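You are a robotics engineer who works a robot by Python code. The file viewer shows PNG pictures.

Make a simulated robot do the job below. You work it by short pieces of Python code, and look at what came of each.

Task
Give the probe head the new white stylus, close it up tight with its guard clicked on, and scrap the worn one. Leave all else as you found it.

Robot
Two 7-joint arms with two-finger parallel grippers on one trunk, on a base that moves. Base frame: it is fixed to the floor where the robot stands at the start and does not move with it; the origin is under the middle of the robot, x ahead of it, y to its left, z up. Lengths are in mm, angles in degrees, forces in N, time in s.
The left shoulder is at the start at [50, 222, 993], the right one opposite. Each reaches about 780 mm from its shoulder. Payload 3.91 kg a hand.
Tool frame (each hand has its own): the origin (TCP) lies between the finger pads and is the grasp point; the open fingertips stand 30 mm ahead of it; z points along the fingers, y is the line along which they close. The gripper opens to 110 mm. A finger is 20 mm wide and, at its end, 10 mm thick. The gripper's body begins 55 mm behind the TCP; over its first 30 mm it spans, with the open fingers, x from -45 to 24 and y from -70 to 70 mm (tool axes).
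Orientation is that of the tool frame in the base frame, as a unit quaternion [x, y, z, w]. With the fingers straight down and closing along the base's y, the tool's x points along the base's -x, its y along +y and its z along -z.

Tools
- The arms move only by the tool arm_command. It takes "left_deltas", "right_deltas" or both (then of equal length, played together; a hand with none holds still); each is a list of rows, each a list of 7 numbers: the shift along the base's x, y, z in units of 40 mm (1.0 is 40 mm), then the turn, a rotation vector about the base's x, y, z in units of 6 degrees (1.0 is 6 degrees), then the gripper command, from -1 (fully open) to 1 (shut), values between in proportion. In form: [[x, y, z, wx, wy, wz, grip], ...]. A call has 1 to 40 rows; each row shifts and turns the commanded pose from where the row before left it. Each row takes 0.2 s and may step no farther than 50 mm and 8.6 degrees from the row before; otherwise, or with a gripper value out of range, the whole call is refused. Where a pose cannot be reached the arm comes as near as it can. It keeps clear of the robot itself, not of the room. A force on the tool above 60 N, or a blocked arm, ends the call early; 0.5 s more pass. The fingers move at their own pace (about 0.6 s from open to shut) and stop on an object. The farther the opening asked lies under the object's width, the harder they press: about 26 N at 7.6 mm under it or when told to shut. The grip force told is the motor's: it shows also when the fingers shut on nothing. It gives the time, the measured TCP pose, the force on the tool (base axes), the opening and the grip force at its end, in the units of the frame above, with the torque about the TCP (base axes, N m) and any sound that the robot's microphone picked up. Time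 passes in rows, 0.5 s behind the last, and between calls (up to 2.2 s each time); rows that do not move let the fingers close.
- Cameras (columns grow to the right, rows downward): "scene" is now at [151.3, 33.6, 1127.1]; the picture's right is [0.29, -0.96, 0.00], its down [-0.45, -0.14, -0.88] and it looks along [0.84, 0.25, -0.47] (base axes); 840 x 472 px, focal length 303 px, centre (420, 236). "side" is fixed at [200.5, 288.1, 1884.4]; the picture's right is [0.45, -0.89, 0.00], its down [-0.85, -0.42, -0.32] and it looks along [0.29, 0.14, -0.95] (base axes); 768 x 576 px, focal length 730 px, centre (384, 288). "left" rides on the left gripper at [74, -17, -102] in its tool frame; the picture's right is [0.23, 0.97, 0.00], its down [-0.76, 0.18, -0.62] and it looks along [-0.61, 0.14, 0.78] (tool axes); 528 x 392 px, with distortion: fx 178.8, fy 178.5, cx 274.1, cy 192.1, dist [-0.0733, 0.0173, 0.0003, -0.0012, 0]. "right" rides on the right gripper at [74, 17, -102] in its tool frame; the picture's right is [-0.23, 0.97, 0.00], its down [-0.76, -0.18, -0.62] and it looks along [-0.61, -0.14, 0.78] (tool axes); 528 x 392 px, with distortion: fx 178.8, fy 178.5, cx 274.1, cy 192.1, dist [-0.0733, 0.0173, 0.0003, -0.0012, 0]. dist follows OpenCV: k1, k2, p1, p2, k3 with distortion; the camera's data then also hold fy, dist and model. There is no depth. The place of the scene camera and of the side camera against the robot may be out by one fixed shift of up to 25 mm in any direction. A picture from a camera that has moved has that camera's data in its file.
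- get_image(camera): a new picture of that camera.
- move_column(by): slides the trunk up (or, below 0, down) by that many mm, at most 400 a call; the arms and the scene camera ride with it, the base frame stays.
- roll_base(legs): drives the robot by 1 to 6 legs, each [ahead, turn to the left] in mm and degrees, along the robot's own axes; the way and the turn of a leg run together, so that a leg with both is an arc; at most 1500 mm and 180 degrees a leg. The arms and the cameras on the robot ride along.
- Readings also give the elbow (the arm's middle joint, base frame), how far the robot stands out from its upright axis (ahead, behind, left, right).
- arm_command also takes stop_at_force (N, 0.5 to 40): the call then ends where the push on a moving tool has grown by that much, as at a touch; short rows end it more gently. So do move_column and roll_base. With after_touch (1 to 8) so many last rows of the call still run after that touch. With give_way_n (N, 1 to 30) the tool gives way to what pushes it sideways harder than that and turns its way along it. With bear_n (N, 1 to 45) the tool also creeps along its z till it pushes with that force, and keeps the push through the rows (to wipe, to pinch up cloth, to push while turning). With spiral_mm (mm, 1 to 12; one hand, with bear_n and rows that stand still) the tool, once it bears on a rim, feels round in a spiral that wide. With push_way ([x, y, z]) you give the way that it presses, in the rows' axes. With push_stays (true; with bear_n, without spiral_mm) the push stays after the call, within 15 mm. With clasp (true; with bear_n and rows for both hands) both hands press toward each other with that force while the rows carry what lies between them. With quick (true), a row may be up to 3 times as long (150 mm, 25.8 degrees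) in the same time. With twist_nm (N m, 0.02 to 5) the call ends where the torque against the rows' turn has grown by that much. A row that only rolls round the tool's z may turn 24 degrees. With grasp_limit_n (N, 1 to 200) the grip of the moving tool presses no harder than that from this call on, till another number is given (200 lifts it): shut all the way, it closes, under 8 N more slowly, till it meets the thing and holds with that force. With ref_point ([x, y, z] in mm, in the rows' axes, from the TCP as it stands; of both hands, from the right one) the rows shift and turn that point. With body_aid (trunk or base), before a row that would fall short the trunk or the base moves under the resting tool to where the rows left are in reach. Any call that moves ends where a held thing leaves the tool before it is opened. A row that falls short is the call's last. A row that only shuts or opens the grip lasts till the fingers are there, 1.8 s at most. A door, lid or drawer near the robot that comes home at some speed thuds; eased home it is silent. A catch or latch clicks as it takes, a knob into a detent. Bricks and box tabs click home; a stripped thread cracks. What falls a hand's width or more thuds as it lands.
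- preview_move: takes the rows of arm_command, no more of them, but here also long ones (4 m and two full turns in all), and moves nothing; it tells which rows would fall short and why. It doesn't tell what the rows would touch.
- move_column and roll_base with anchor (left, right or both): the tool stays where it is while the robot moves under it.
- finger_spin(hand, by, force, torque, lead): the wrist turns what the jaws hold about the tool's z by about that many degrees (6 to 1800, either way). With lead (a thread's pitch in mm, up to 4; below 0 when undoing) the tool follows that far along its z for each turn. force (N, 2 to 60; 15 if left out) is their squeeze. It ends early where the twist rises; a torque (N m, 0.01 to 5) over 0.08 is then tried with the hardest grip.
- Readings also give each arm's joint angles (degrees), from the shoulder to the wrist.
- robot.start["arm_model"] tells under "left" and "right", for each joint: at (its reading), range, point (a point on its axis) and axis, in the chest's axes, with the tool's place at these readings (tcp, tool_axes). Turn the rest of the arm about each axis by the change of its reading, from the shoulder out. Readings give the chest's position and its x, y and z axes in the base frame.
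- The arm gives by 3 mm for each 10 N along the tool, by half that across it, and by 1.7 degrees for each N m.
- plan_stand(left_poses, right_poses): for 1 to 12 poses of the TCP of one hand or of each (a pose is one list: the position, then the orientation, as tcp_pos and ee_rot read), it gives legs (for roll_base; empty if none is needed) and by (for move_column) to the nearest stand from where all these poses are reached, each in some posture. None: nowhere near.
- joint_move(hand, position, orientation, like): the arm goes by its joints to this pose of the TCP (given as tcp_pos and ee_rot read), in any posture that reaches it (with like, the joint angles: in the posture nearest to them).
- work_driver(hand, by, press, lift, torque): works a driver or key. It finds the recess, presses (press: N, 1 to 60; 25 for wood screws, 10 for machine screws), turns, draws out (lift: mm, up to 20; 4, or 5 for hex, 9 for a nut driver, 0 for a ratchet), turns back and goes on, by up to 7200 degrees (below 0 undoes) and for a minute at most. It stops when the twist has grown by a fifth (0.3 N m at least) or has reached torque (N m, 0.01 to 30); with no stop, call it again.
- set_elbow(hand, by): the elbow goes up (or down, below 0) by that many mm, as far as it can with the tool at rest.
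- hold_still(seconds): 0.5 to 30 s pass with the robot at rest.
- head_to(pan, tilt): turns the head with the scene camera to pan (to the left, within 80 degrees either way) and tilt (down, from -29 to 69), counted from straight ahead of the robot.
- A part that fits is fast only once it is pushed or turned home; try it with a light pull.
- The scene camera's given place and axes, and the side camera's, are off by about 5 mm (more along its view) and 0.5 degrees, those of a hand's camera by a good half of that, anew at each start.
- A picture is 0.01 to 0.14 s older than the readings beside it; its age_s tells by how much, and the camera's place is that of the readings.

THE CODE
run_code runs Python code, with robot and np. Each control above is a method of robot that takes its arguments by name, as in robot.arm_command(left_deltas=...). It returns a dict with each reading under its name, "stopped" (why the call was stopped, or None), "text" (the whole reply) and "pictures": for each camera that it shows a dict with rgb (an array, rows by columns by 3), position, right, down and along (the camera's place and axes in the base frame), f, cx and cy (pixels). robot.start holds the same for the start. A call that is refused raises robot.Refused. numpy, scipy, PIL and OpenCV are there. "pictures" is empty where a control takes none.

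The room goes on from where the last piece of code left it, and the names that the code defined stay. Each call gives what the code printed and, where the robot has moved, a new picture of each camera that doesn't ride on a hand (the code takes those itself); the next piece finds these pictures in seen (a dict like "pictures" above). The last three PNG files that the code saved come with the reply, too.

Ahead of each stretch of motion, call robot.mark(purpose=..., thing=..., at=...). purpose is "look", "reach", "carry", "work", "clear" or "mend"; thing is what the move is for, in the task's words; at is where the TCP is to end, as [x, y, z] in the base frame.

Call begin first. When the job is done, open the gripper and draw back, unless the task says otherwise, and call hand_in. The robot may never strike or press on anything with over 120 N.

Request:
begin()

```text
The code runs in /workdir/runs/start0.
t: 0.0
left_tcp_pos: [461.6, 260.5, 1111.4]
left_ee_rot: [-0.002, 1.0, 0.0, 0.0]
left_wrist_force: [0.1, 0.3, -0.3]
left_moment: [-0.01, 0.03, 0.04]
left_width: 110.0
left_grip_force: 0.1
left_joint angles: [135.0, 35.2, -105.9, 64.9, -61.0, 115.2, -148.8]
left_elbow: [233.1, 374.4, 1168.6]
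right_tcp_pos: [394.7, -81.0, 1078.3]
right_ee_rot: [0.0, 1.0, 0.0, 0.0]
right_wrist_force: [1.0, -0.5, 0.0]
right_moment: [0.02, 0.0, -0.02]
right_width: 110.1
right_grip_force: 0.0
right_joint angles: [120.1, 22.5, -77.5, 83.5, -62.5, 115.2, -109.6]
right_elbow: [291.8, -316.7, 1139.4]
trunk travel left (down, up): [-235.0, 248.0]
robot x, y, heading: [-1.3, 3.9, 0.0]
stands out: [509.0, 293.0, 446.0, 385.0]
chest position: [0.1, -0.5, 992.4]
chest axes: [[1.0, 0.0, 0.0], [0.0, 1.0, 0.0], [0.0, 0.0, 1.0]]
head pan, tilt: [16.8, 28.3]
at 0 s; pictures: scene, side
```

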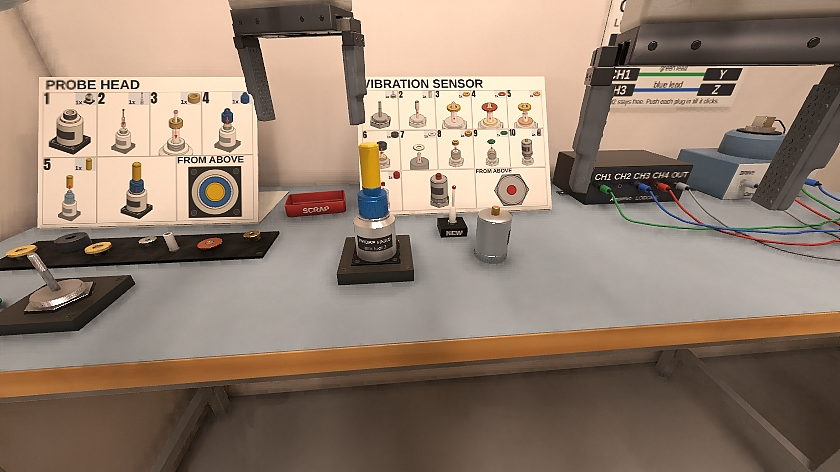

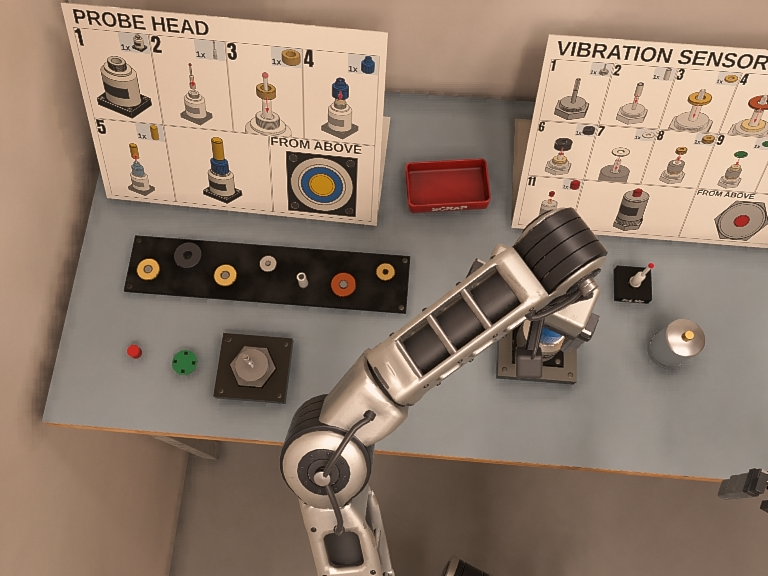

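```python
from PIL import Image
import cv2
print(robot.start.keys())
P={}
for c in ['scene','side','left','right']:
    r=robot.get_image(camera=c)
    P[c]=r['pictures'][c]
    print(c,{k:v for k,v in P[c].items() if k!='rgb'})
def crop(p,box,s,name):
    im=Image.fromarray(p['rgb'] if isinstance(p,dict) else p).crop(box)
    im=im.resize((int(im.width*s),int(im.height*s)),Image.LANCZOS); im.save(name); return im
crop(P['side'],(50,0,400,240),4,'a.png')
crop(P['scene'],(30,60,290,240),5,'b.png')
crop(P['left'],(0,0,528,392),2,'c.png')
print(robot.start['arm_model'])
```

```text
dict_keys(['stopped', 'text', 't', 'left_tcp_pos', 'left_ee_rot', 'left_wrist_force', 'left_moment', 'left_width', 'left_grip_force', 'left_joint angles', 'left_elbow', 'right_tcp_pos', 'right_ee_rot', 'right_wrist_force', 'right_moment', 'right_width', 'right_grip_force', 'right_joint angles', 'right_elbow', 'trunk travel left (down, up)', 'robot x, y, heading', 'stands out', 'chest position', 'chest axes', 'head pan, tilt', 'pictures', 'arm_model'])
scene {'position': array([ 151.3,   33.6, 1127.1]), 'right': array([ 0.2888, -0.9574,  0.    ]), 'down': array([-0.4544, -0.1371, -0.8802]), 'along': array([ 0.8427,  0.2542, -0.4746]), 'f': 302.6, 'cx': 420.0, 'cy': 236.0, 'age_s': 0.105}
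side {'position': array([ 200.5,  288.1, 1884.4]), 'right': array([ 0.4469, -0.8946,  0.    ]), 'down': array([-0.8476, -0.4234, -0.3199]), 'along': array([ 0.2862,  0.143 , -0.9474]), 'f': 730.2, 'cx': 384.0, 'cy': 288.0, 'age_s': 0.094}
left {'position': array([ 388.4,  243.3, 1213.8]), 'right': array([-2.295e-01,  9.733e-01,  5.000e-04]), 'down': array([0.7621, 0.1794, 0.6222]), 'along': array([ 0.6054,  0.1431, -0.7829]), 'f': 178.8, 'cx': 274.1, 'cy': 192.1, 'fy': 178.5, 'dist': array([-0.0733,  0.0173,  0.0003, -0.0012,  0.    ]), 'model': 'radial', 'age_s': 0.101}
right {'position': array([ 321.7,  -65.3, 1181.8]), 'right': array([2.274e-01, 9.738e-01, 2.000e-04]), 'down': array([ 0.7618, -0.178 ,  0.6229]), 'along': array([ 0.6067, -0.1415, -0.7822]), 'f': 178.8, 'cx': 274.1, 'cy': 192.1, 'fy': 178.5, 'dist': array([-0.0733,  0.0173,  0.0003, -0.0012,  0.    ]), 'model': 'radial', 'age_s': 0.084}
{'left': {'at': [135.04, 35.19, -105.87, 64.88, -60.97, 115.16, -148.83], 'range': [[-66.0, 170.0], [-23.0, 147.0], [-147.0, 147.0], [2.0, 144.0], [-164.0, 164.0], [-115.0, 115.0], [-172.0, 172.0]], 'point': [[50.0, 157.8, 0.0], [50.0, 222.2, 0.0], [101.6, 273.7, 51.6], [233.6, 378.0, 176.1], [310.5, 352.1, 224.1], [462.2, 260.6, 307.5], [462.3, 260.6, 252.5]], 'axis': [[0.0, -1.0, 0.0], [-0.7076, 0.0, 0.7066], [-0.5775, -0.5763, -0.5783], [0.5693, 0.2234, -0.7912], [-0.7749, 0.4672, -0.4257], [0.5163, 0.8564, -0.0001], [-0.0004, 0.0003, 1.0]], 'slides': [False, False, False, False, False, False, False], 'tcp': [462.3, 260.5, 117.5], 'tool_axes': [[-1.0, -0.0015, -0.0004], [-0.0015, 1.0, -0.0003], [0.0004, -0.0003, -1.0]]}, 'right': {'at': [120.07, 22.5, -77.46, 83.49, -62.53, 115.16, -109.58], 'range': [[-66.0, 170.0], [-23.0, 147.0], [-147.0, 147.0], [2.0, 144.0], [-164.0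, 164.0], [-115.0, 115.0], [-172.0, 172.0]], 'point': [[50.0, -157.8, 0.0], [50.0, -222.2, 0.0], [121.4, -256.4, 41.3], [292.2, -318.1, 145.3], [335.6, -249.1, 192.8], [395.1, -82.2, 276.1], [395.1, -82.2, 221.1]], 'axis': [[0.0, -1.0, 0.0], [0.5011, 0.0, -0.8654], [0.7995, -0.3826, 0.4629], [-0.561, -0.2006, 0.8031], [0.3037, 0.8526, 0.4252], [-0.942, 0.3355, 0.0001], [-0.0001, 0.0, -1.0]], 'slides': [False, False, False, False, False, False, False], 'tcp': [395.1, -82.2, 86.1], 'tool_axes': [[-1.0, 0.0004, 0.0001], [0.0004, 1.0, 0.0], [-0.0001, 0.0, -1.0]]}}
at 0 s; pictures: a.png, b.png, c.png
```

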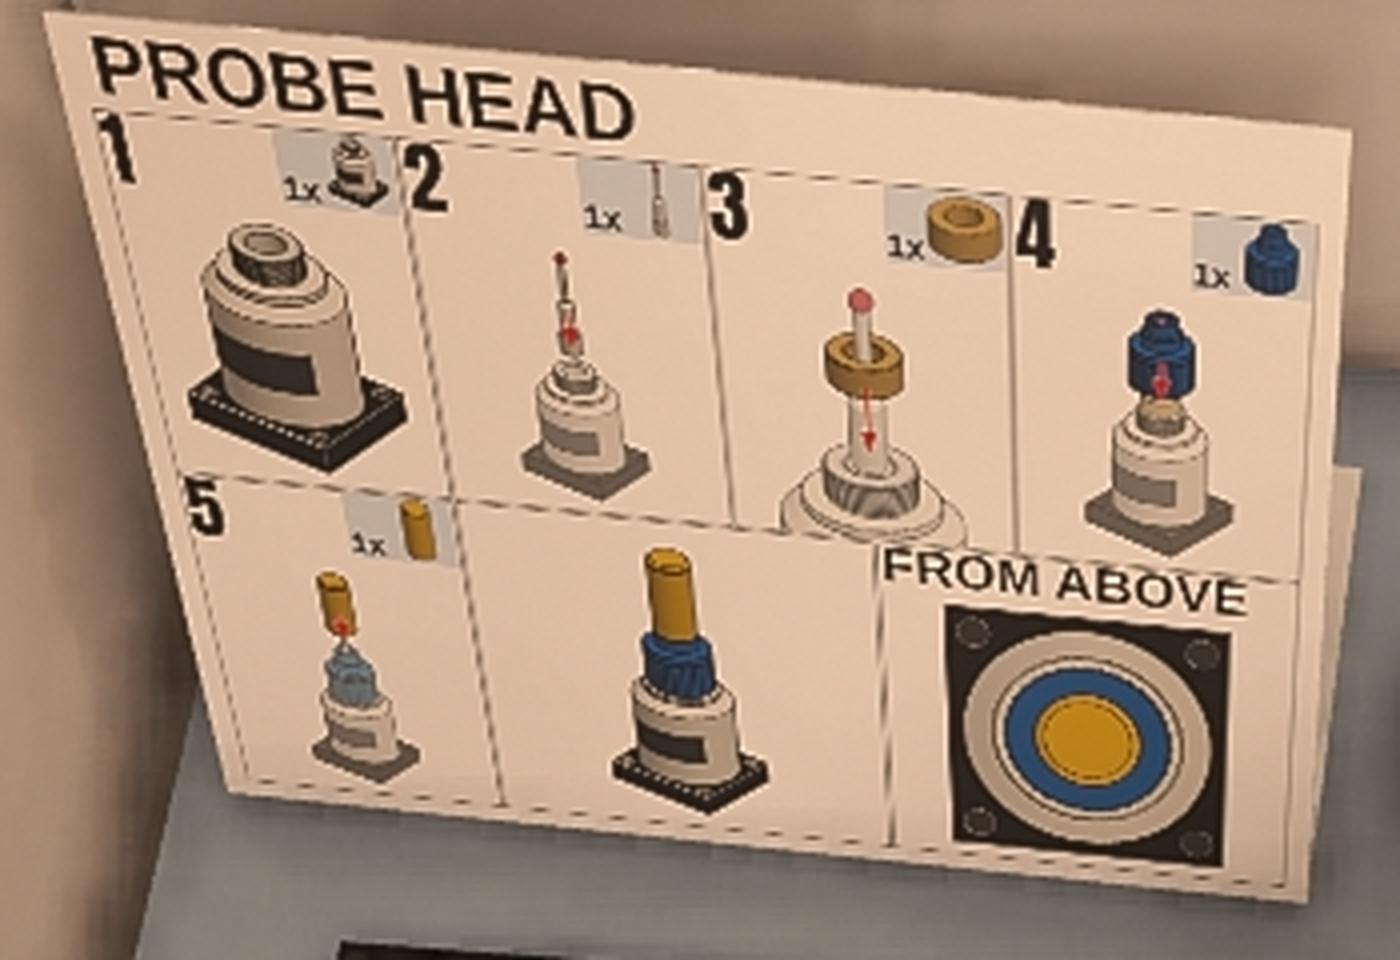

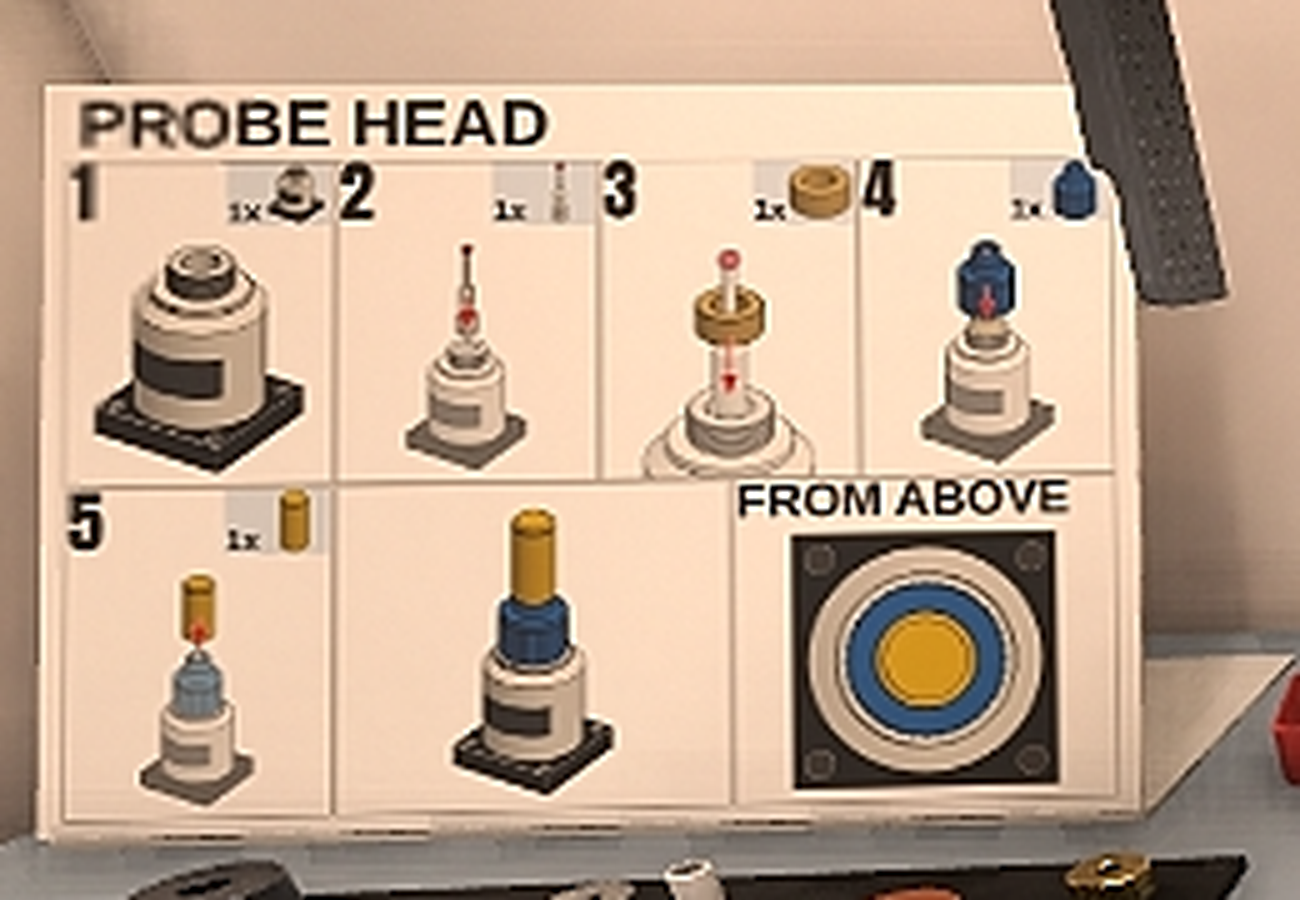

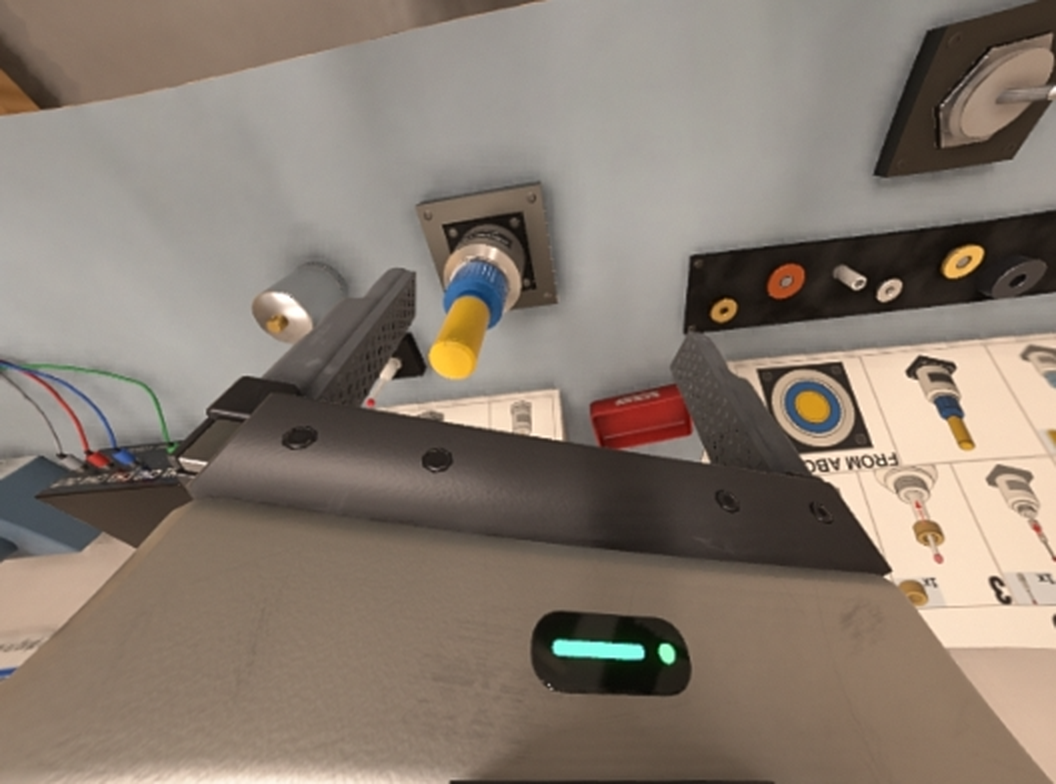

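```python
crop(P['scene'],(320,120,540,300),6,'a.png')
crop(P['side'],(480,240,730,400),5,'b.png')
crop(P['right'],(0,0,528,392),2.5,'c.png')
```

```text
at 0 s; pictures: a.png, b.png, c.png
```

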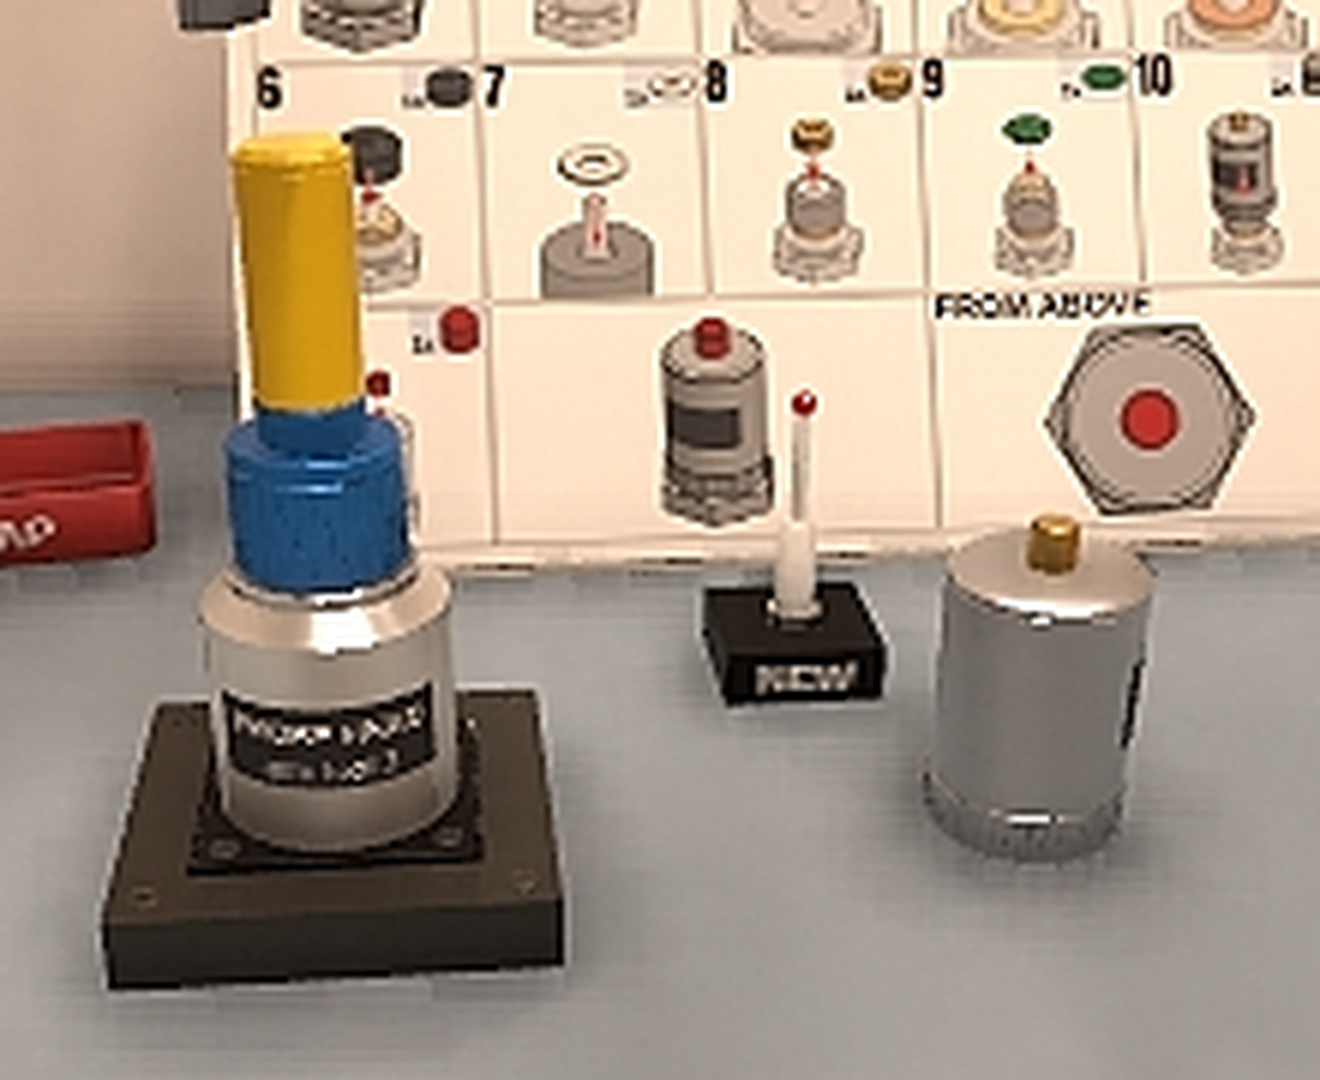

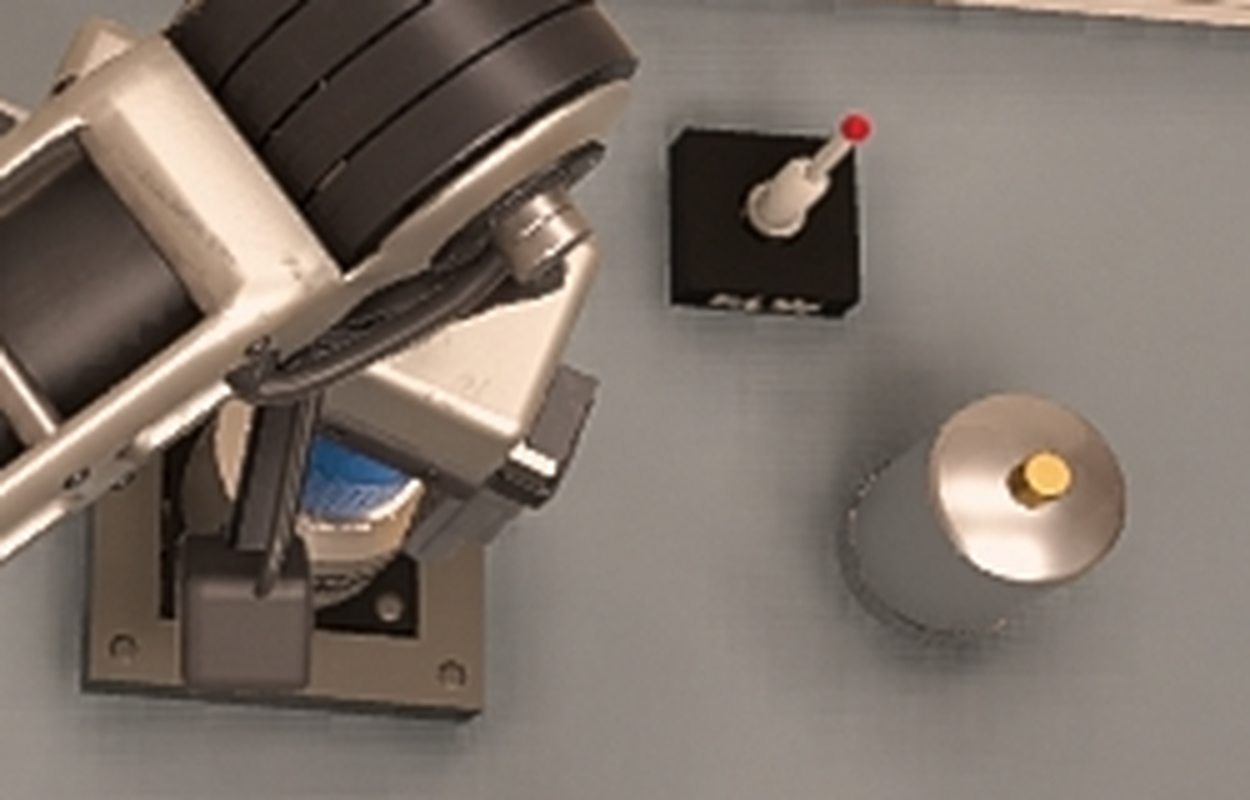

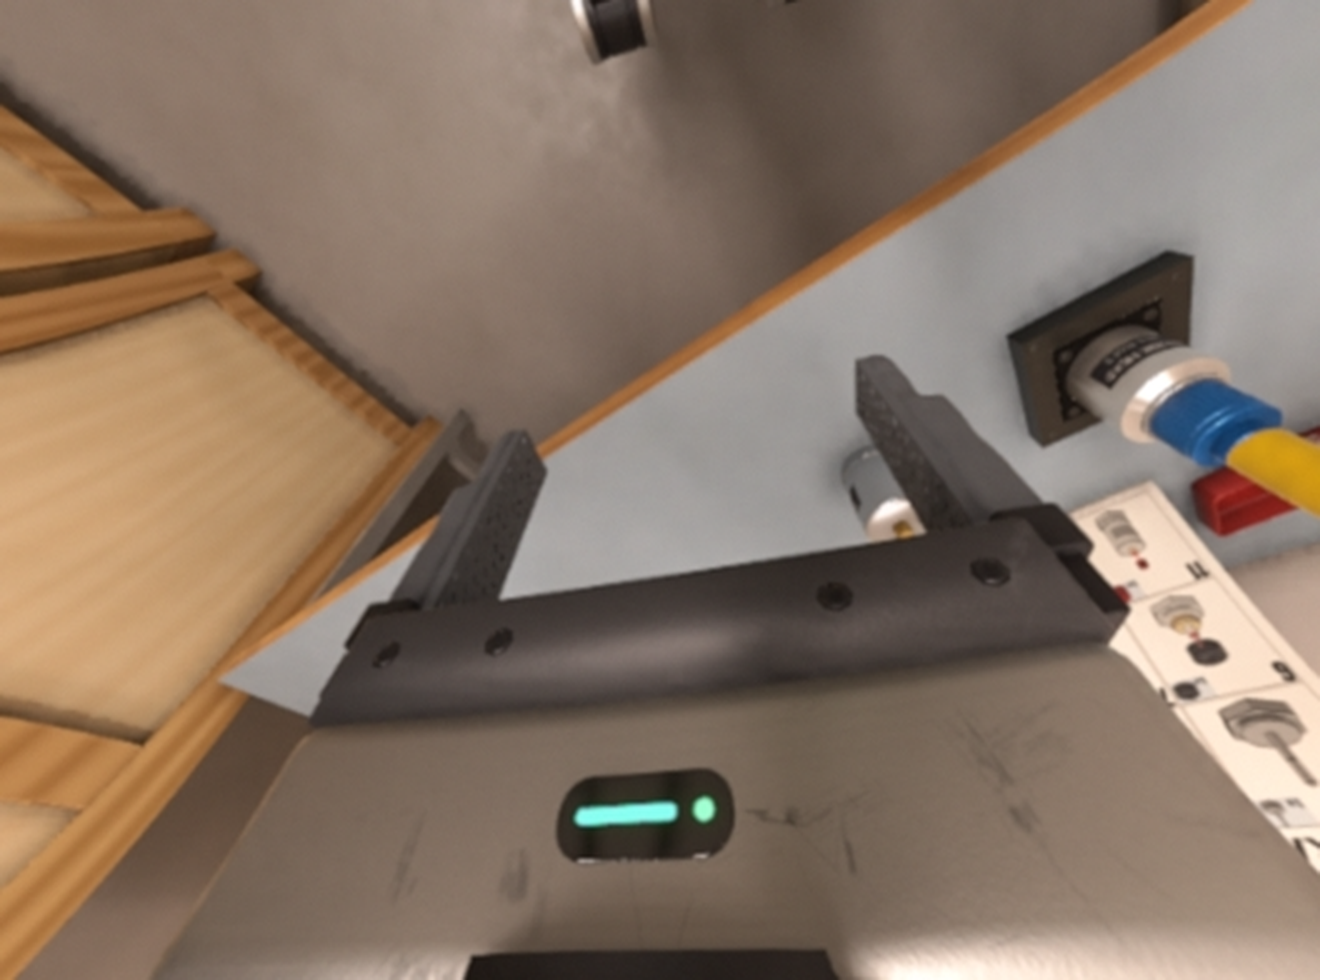

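```python
from scipy.spatial.transform import Rotation as Rot
from scipy.optimize import least_squares
np.set_printoptions(precision=2,suppress=True,linewidth=150)
def ray(p,u,v):
    if 'dist' in p:
        K=np.array([[p['f'],0,p['cx']],[0,p['fy'],p['cy']],[0,0,1]])
        x,y=cv2.undistortPointsIter(np.array([[[u,v]]],float),K,np.array(p['dist']),None,None,(3,100,1e-9))[0,0]
    else: x,y=(u-p['cx'])/p['f'],(v-p['cy'])/p['f']
    d=x*np.array(p['right'])+y*np.array(p['down'])+np.array(p['along'])
    return np.array(p['position'],float),d/np.linalg.norm(d)
def proj(p,X):
    X=np.atleast_2d(np.array(X,float))-p['position']
    z=X@p['along']; x=X@p['right']/z; y=X@p['down']/z
    if 'dist' in p:
        k1,k2,p1,p2,k3=p['dist']; r2=x*x+y*y; k=1+k1*r2+k2*r2*r2+k3*r2**3
        x,y=x*k+2*p1*x*y+p2*(r2+2*x*x),y*k+p1*(r2+2*y*y)+2*p2*x*y
    return np.stack([p['cx']+p['f']*x,p['cy']+p.get('fy',p['f'])*y],1).squeeze()
def tri(obs):
    A=np.zeros((3,3));b=np.zeros(3);R=[ray(*o) for o in obs]
    for o,d in R:
        M=np.eye(3)-np.outer(d,d);A+=M;b+=M@o
    X=np.linalg.solve(A,b)
    return X,np.array([np.linalg.norm(np.cross(X-o,d)) for o,d in R])
def onz(p,u,v,z):
    o,d=ray(p,u,v);return o+d*(z-o[2])/d[2]
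S,D,L,Rr=P['scene'],P['side'],P['left'],P['right']
P0=dict(P)
sc=lambda x,y:(S,320+x/6,120+y/6); sd=lambda x,y:(D,480+x/5,240+y/5)
print('guard',tri([sc(290,148),(L,226,179.5)]))
print('ball',tri([sc(804,403),sd(855,128)]),tri([sc(804,403),sd(855,128),(L,185.5,201)]))
print('can',tri([sc(1053,523),sd(1046,474)]),tri([(L,137,162.5),(Rr,906/2.5,532/2.5)]))
print('plate FR',tri([sc(563,902),sd(481,708)]),tri([(L,208.5,102.5),(Rr,1025/2.5,345/2.5)]))
print('plate FL',tri([sc(103,924),sd(88,680)]),tri([(L,270.5,91.5),(Rr,1193/2.5,258/2.5)]))
print('plate BR',tri([sc(534,690),(Rr,1043/2.5,446/2.5)]))
print('plate BL',tri([sc(158,704),(L,278.5,151.5)]))
crop(L,(110,70,310,220),6,'a.png')
crop(Rr,(320,80,528,230),6,'b.png')
```

```text
guard (array([ 515.34,  214.79, 1044.42]), array([1.64, 1.64]))
ball (array([674.51, 121.75, 945.7 ]), array([5.13, 5.13])) (array([670.31, 121.02, 944.2 ]), array([4.98, 7.48, 6.75]))
can (array([605.98,  42.37, 943.57]), array([5., 5.])) (array([587.26,  43.18, 947.31]), array([2.02, 2.02]))
plate FR (array([498.9 , 142.83, 875.9 ]), array([5.06, 5.06])) (array([483.17, 146.65, 882.05]), array([5., 5.]))
plate FL (array([455.88, 243.26, 878.39]), array([4.61, 4.61])) (array([443.87, 247.64, 880.16]), array([5.81, 5.81]))
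plate BR (array([589.36, 185.67, 879.23]), array([0.04, 0.04]))
plate BL (array([543.92, 285.89, 881.26]), array([3.68, 3.68]))
at 0 s; pictures: a.png, b.png
```

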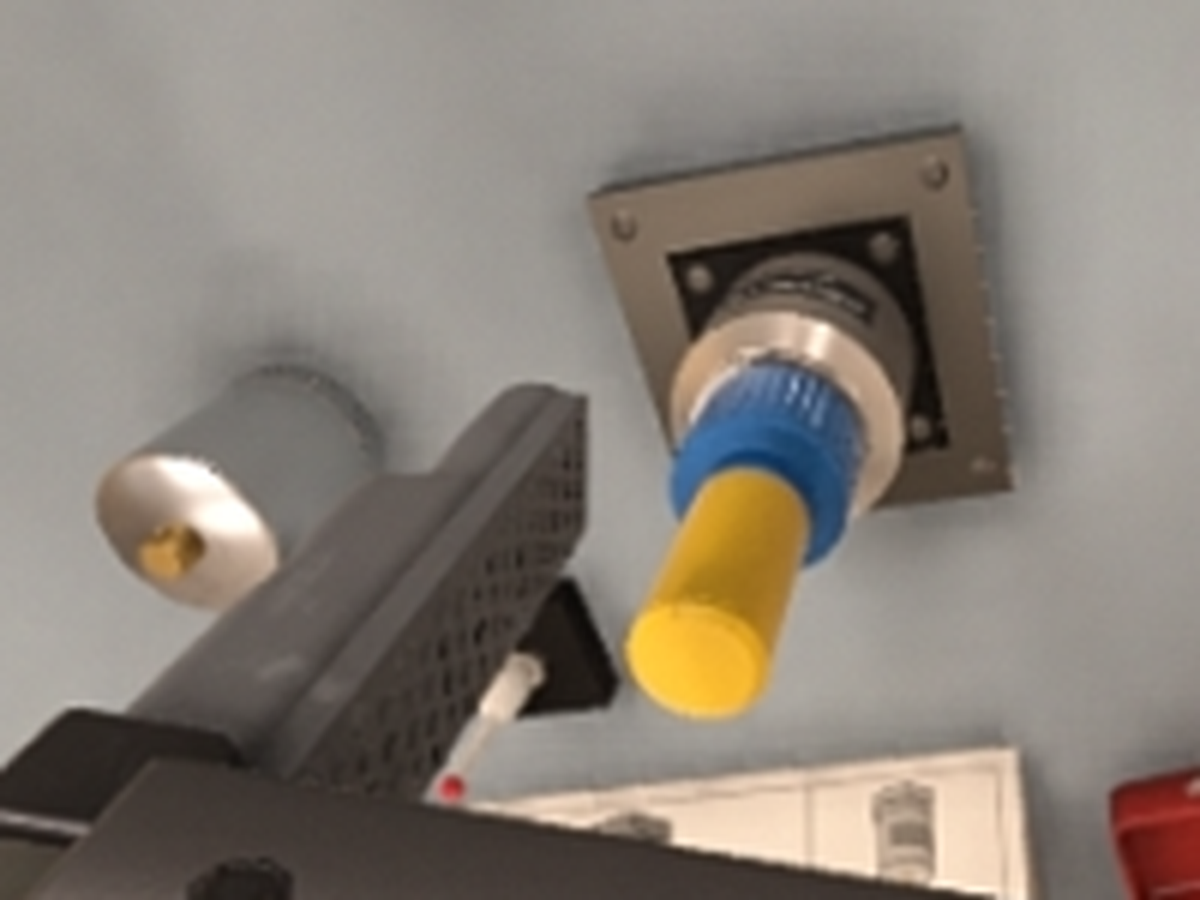

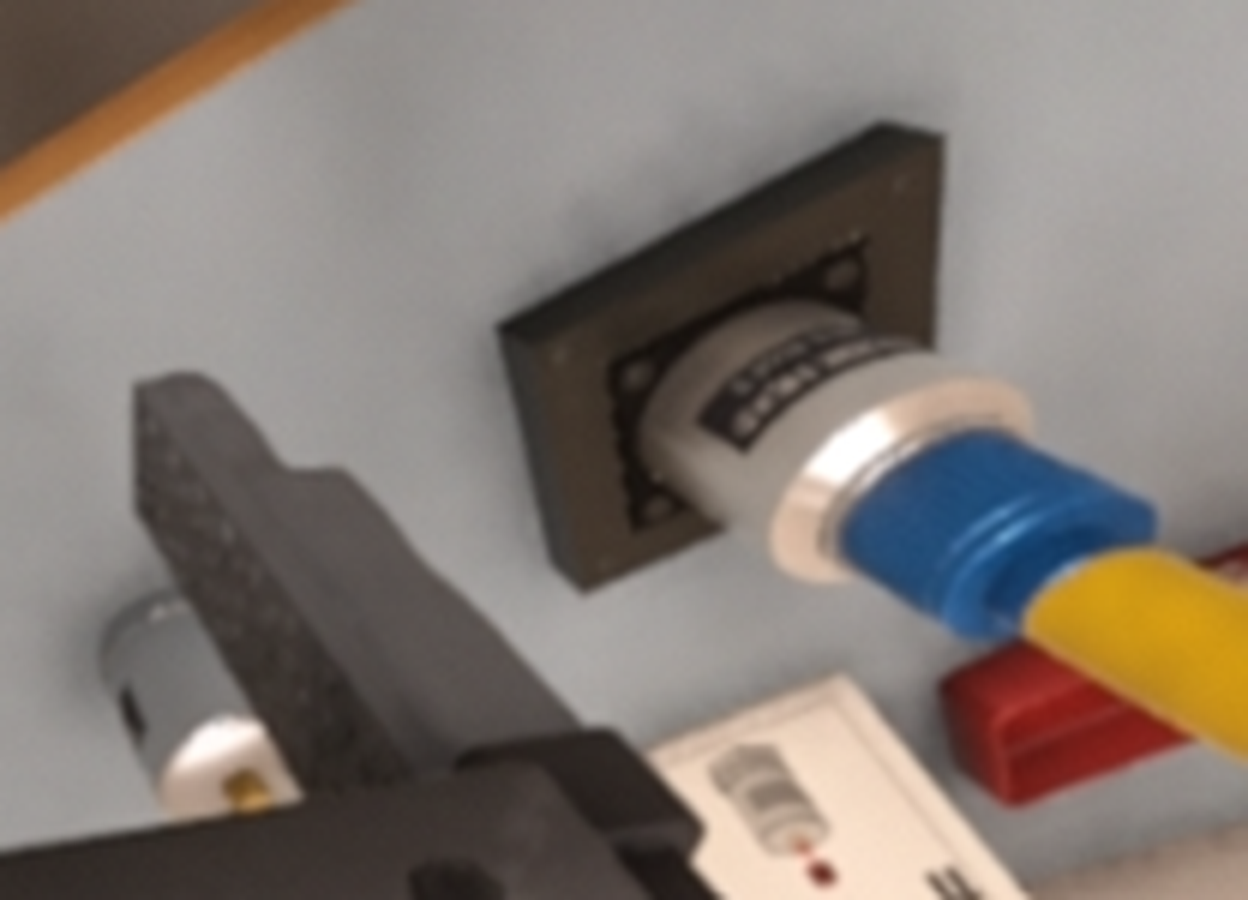

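```python
R0=Rot.from_quat([0,1,0,0])
def ori(yaw): return Rot.from_euler('z',yaw,degrees=True)*R0
print('tray',tri([(S,315,203),(D,447,186)]))
print('plate bottom',tri([sc(563,964),sd(476,714)]))
st=robot.start
def prev(pts,p0,r0):
    rows=[];p=np.array(p0,float);r=r0
    for q,yaw in pts:
        rn=ori(yaw); rows.append(list((np.array(q)-p)/40)+list((rn*r.inv()).as_rotvec(degrees=True)/6)+[-1]);p=np.array(q,float);r=rn
    return robot.preview_move(left_deltas=rows)
r=prev([((515,215,1090),25),((515,215,1030),25),((515,215,1120),25),((450,340,1100),25),((450,340,900),25),((515,215,1100),25),((665,125,1050),25),((665,125,920),25),((665,125,1080),25),((700,430,1080),25),((700,430,930),25)],st['left_tcp_pos'],Rot.from_quat(st['left_ee_rot']))
print(r['text'])
print(robot.plan_stand(left_poses=[list(p)+list(ori(25).as_quat()) for p in [(515,215,1120),(665,125,1050),(700,430,1050),(700,430,930)]])['text'])
crop(S,(210,0,390,140),7,'a.png')
crop(S,(540,0,840,230),4,'b.png')
```

```text
tray (array([690.74, 433.52, 873.47]), array([7.92, 7.92]))
plate bottom (array([501.36, 142.1 , 856.59]), array([6.83, 6.83]))
left hand would fall short: row 7, 8, 9, 10, 11 (row 7: joint 6 at its end (1 is at the shoulder); short by 124.0 mm and 0.0 degrees; no clear posture reaches the last pose from here; it does with the base 200.0 mm ahead and 0.0 to the left; with body_aid the robot looks for a place from which the rows are in reach)
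legs: [[225.0, 0.0]]
by: 200.0
at 0 s; pictures: scene, side, a.png, b.png
```

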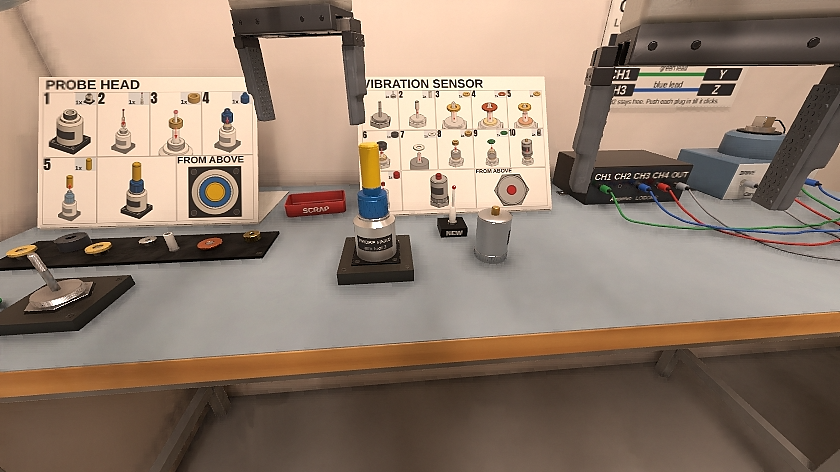

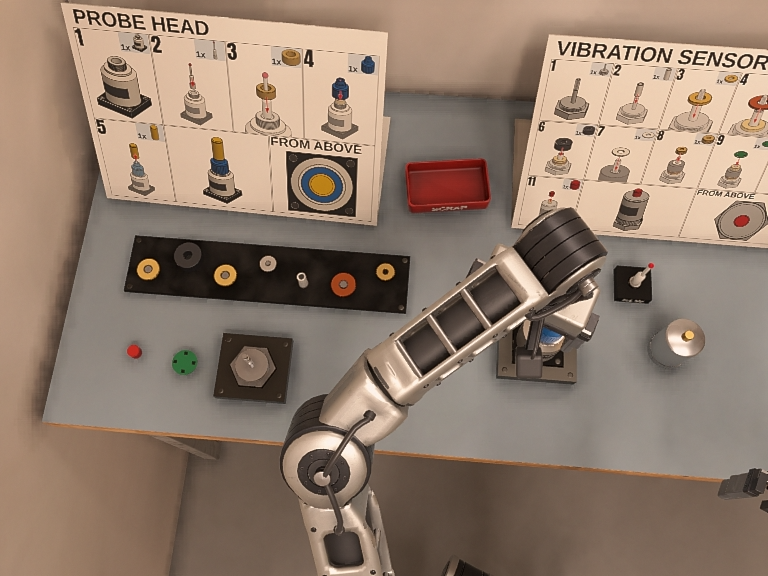

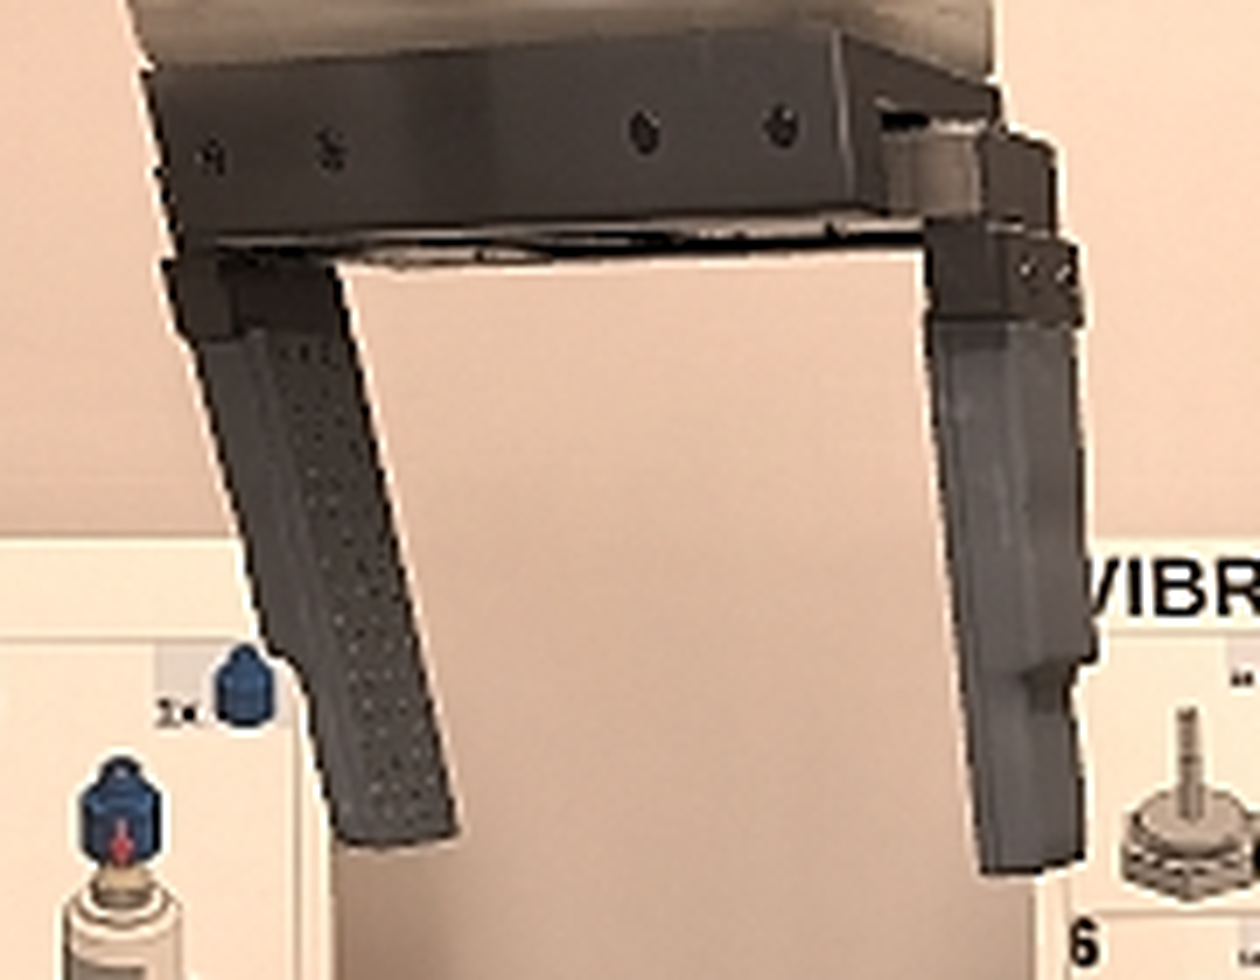

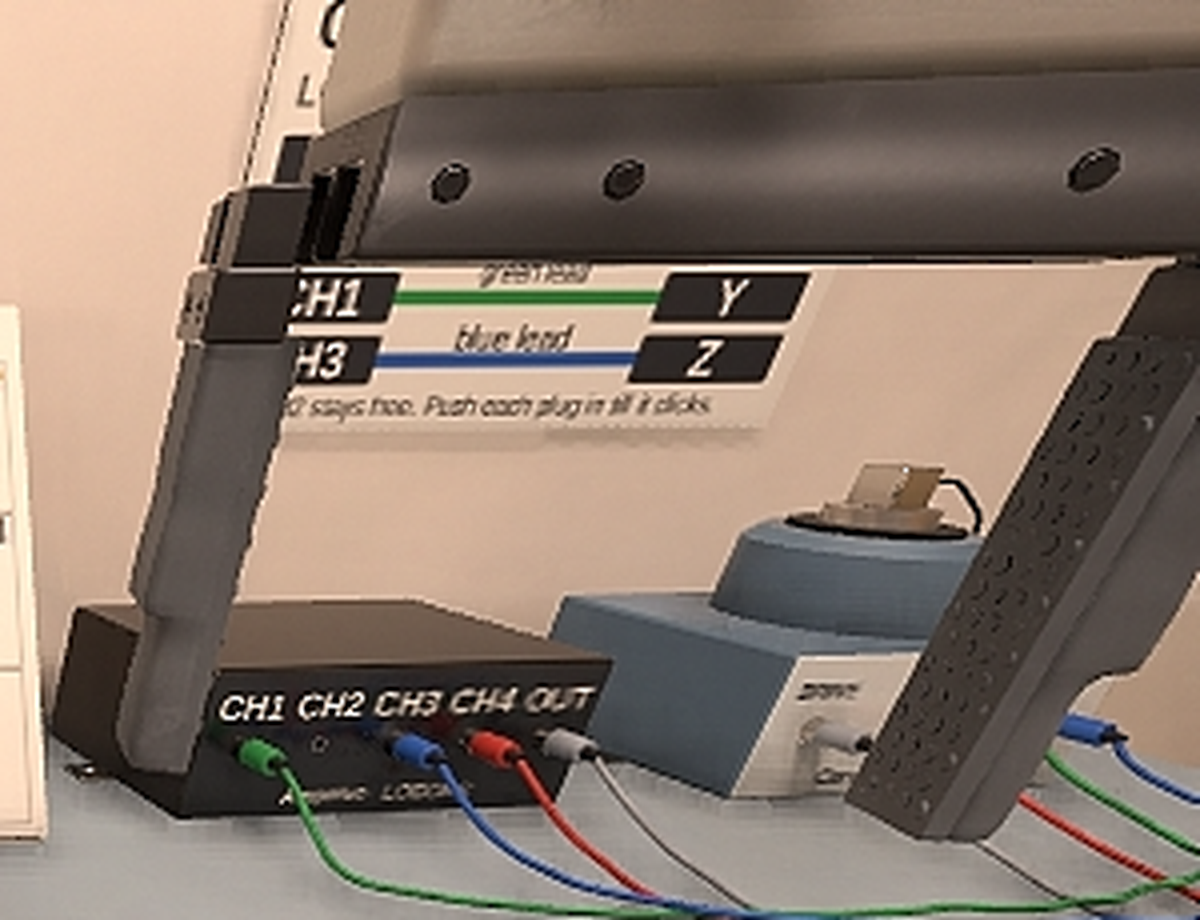

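```python
def toolpt(st,h,x): return np.array(st[h+'_tcp_pos'])+Rot.from_quat(st[h+'_ee_rot']).apply(x)
for h,C in(('left',L),('right',Rr)):
    for x in [(10,55,30),(-10,55,30),(10,-55,30),(-10,-55,30)]:
        print(h,x,proj(C,toolpt(st,h,x)),proj(S,toolpt(st,h,x)))
print('L obs',110+586/6,70+398/6,110+584/6,70+530/6,'R obs',320+135/6,80+385/6,320+135/6,80+510/6)
print('S obs',210+378/7,848/7,210+459/7,833/7,210+980/7,873/7,'|',540+190/4,770/4,540+920/4,839/4,540+846/4,798/4)
def adj(p,dt,dr):
    q=dict(p);r=Rot.from_rotvec(dr,degrees=True)
    q['position']=np.array(p['position'])+dt
    for k in('right','down','along'):q[k]=r.apply(p[k])
    return q
lc=lambda x,y:('left',110+x/6,70+y/6); rc=lambda x,y:('right',320+x/6,80+y/6)
s_=lambda x,y:('scene',320+x/6,120+y/6); d_=lambda x,y:('side',480+x/5,240+y/5)
feats={'guard':[s_(290,148),lc(696,660)],'ball':[s_(804,403),d_(855,128),lc(452,788)],
'can':[s_(1053,523),d_(1046,474),lc(162,556)],
'FR':[s_(563,902),d_(482,708),lc(587,199),rc(522,340)],'FL':[s_(103,924),d_(90,679),lc(962,133),rc(944,138)],
'BR':[s_(534,690),rc(585,592)],'BL':[s_(158,704),lc(1014,489)],
'sFR':[s_(525,882),d_(452,674),lc(622,225),rc(560,350)],'sFL':[s_(145,896),d_(123,648),lc(934,172),rc(905,183)],
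'bFR':[s_(449,836),d_(388,606),lc(697,277),rc(636,375)],'bFL':[s_(222,849),lc(883,245),rc(842,272)]}
known=[('left',(10,55,30),210+378/7,848/7),('left',(-10,55,30),210+459/7,833/7),('left',(10,-55,30),210+980/7,873/7),('right',(10,55,30),540+190/4,770/4),('right',(10,-55,30),540+920/4,839/4),('right',(-10,-55,30),540+846/4,798/4)]
names=list(feats);cams=['scene','side','left','right']
def unpack(x): return {c:adj(P0[c],x[6*i:6*i+3],x[6*i+3:6*i+6]) for i,c in enumerate(cams)},x[24:].reshape(-1,3)
def res(x):
    C,X=unpack(x);o=[]
    for n,Xi in zip(names,X):
        for c,u,v in feats[n]:o+=list((proj(C[c],Xi)-[u,v])/0.5)
    for h,t,u,v in known:o+=list((proj(C['scene'],toolpt(st,h,t))-[u,v])/1.0)
    for c,t,u,v in [('left',(10,-55,30))+lc(586,398)[1:],('left',(-10,-55,30))+lc(584,530)[1:],('right',(10,55,30))+rc(135,385)[1:],('right',(-10,55,30))+rc(135,510)[1:]]:o+=list((proj(C[c],toolpt(st,c,t))-[u,v])/1.5)
    for i,(a,b) in enumerate([(12,.4),(12,.4),(2,.25),(2,.25)]):o+=list(x[6*i:6*i+3]/a)+list(x[6*i+3:6*i+6]/b)
    return np.array(o)
x0=np.r_[np.zeros(24),np.concatenate([tri([(P0[c],u,v) for c,u,v in feats[n]])[0] for n in names])]
s=least_squares(res,x0);C0,X=unpack(s.x);print(s.cost,s.x[:24].reshape(4,6));print(dict(zip(names,X)))
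S2,D2=C0['scene'],C0['side']
for n,a,b in [('card1 TL',(39,77),(61,3)),('card1 BR',(258,222),(377,225)),('card1 BL',(38,228),(107,198)),('tray FL',(285,205),(407,185)),('tray BR',(345,190),(487,159)),('tray BL',(286,193),(405,162))]:
    print(n,tri([(S2,*a),(D2,*b)]))
print('plate bottom',tri([(S2,)+sc(563,964)[1:],(D2,)+sd(476,714)[1:]]))
for u,v in[(0,372),(420,343),(839,313)]:print('edge',onz(S2,u,v,862))
for u,v in[(44,422),(720,477)]:print('edge side',onz(D2,u,v,862))
for u,v in[(220,414),(665,376)]:print('leg',onz(S2,u,v,0))
crop(D,(360,10,580,250),5,'a.png');crop(S,(240,60,380,230),6,'b.png')
```

```text
left (10, 55, 30) [338.78 167.25] [259.89 118.2 ]
left (-10, 55, 30) [329.39 185.44] [272.08 116.1 ]
left (10, -55, 30) [207.75 139.58] [346.16 122.14]
left (-10, -55, 30) [207.55 161.76] [355.02 119.66]
right (10, 55, 30) [341.39 138.19] [592.03 196.57]
right (-10, 55, 30) [341.57 160.34] [587.15 187.73]
right (10, -55, 30) [210.8  165.96] [784.09 214.7 ]
right (-10, -55, 30) [220.15 184.2 ] [762.98 203.19]
L obs 207.66666666666669 136.33333333333331 207.33333333333331 158.33333333333331 R obs 342.5 144.16666666666669 342.5 165.0
S obs 264.0 121.14285714285714 275.57142857142856 119.0 350.0 124.71428571428571 | 587.5 192.5 770.0 209.75 751.5 199.5
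20.46816428333885 [[ -9.39  -0.84   2.25   0.42   0.06  -0.21]
 [-10.87   5.36  -1.52   0.15   0.22  -0.25]
 [  4.01  -0.82  -3.08  -0.08  -0.14   0.01]
 [ -3.41  -0.44  -0.48   0.21   0.01   0.19]]
{'guard': array([ 515.5 ,  215.98, 1046.52]), 'ball': array([658.21, 123.9 , 948.83]), 'can': array([588.53,  45.33, 946.99]), 'FR': array([484.55, 145.67, 878.32]), 'FL': array([443.84, 246.95, 881.16]), 'BR': array([585.03, 187.06, 879.87]), 'BL': array([545.43, 287.92, 880.36]), 'sFR': array([489.21, 156.81, 879.6 ]), 'sFL': array([455.31, 241.93, 881.83]), 'bFR': array([498.9 , 180.12, 882.91]), 'bFL': array([477.3 , 232.08, 883.67])}
card1 TL (array([ 572.92,  940.22, 1128.44]), array([1.51, 1.51]))
card1 BR (array([576.45, 502.74, 868.4 ]), array([1.74, 1.74]))
card1 BL (array([433.33, 891.58, 871.14]), array([1.7, 1.7]))
tray FL (array([650.24, 490.84, 878.17]), array([4.13, 4.13]))
tray BR (array([741.36, 396.3 , 888.99]), array([0.8, 0.8]))
tray BL (array([677.15, 506.44, 894.37]), array([2.95, 2.95]))
plate bottom (array([486.89, 145.35, 860.03]), array([1.69, 1.69]))
edge [217.28 507.76 862.  ]
edge [374.12 103.91 862.  ]
edge [ 565.7  -384.71  862.  ]
edge side [109.2  786.25 862.  ]
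edge side [453.54 -79.06 862.  ]
leg [584.06 962.1    0.  ]
leg [1240.85 -707.11    0.  ]
at 0 s; pictures: a.png, b.png
```

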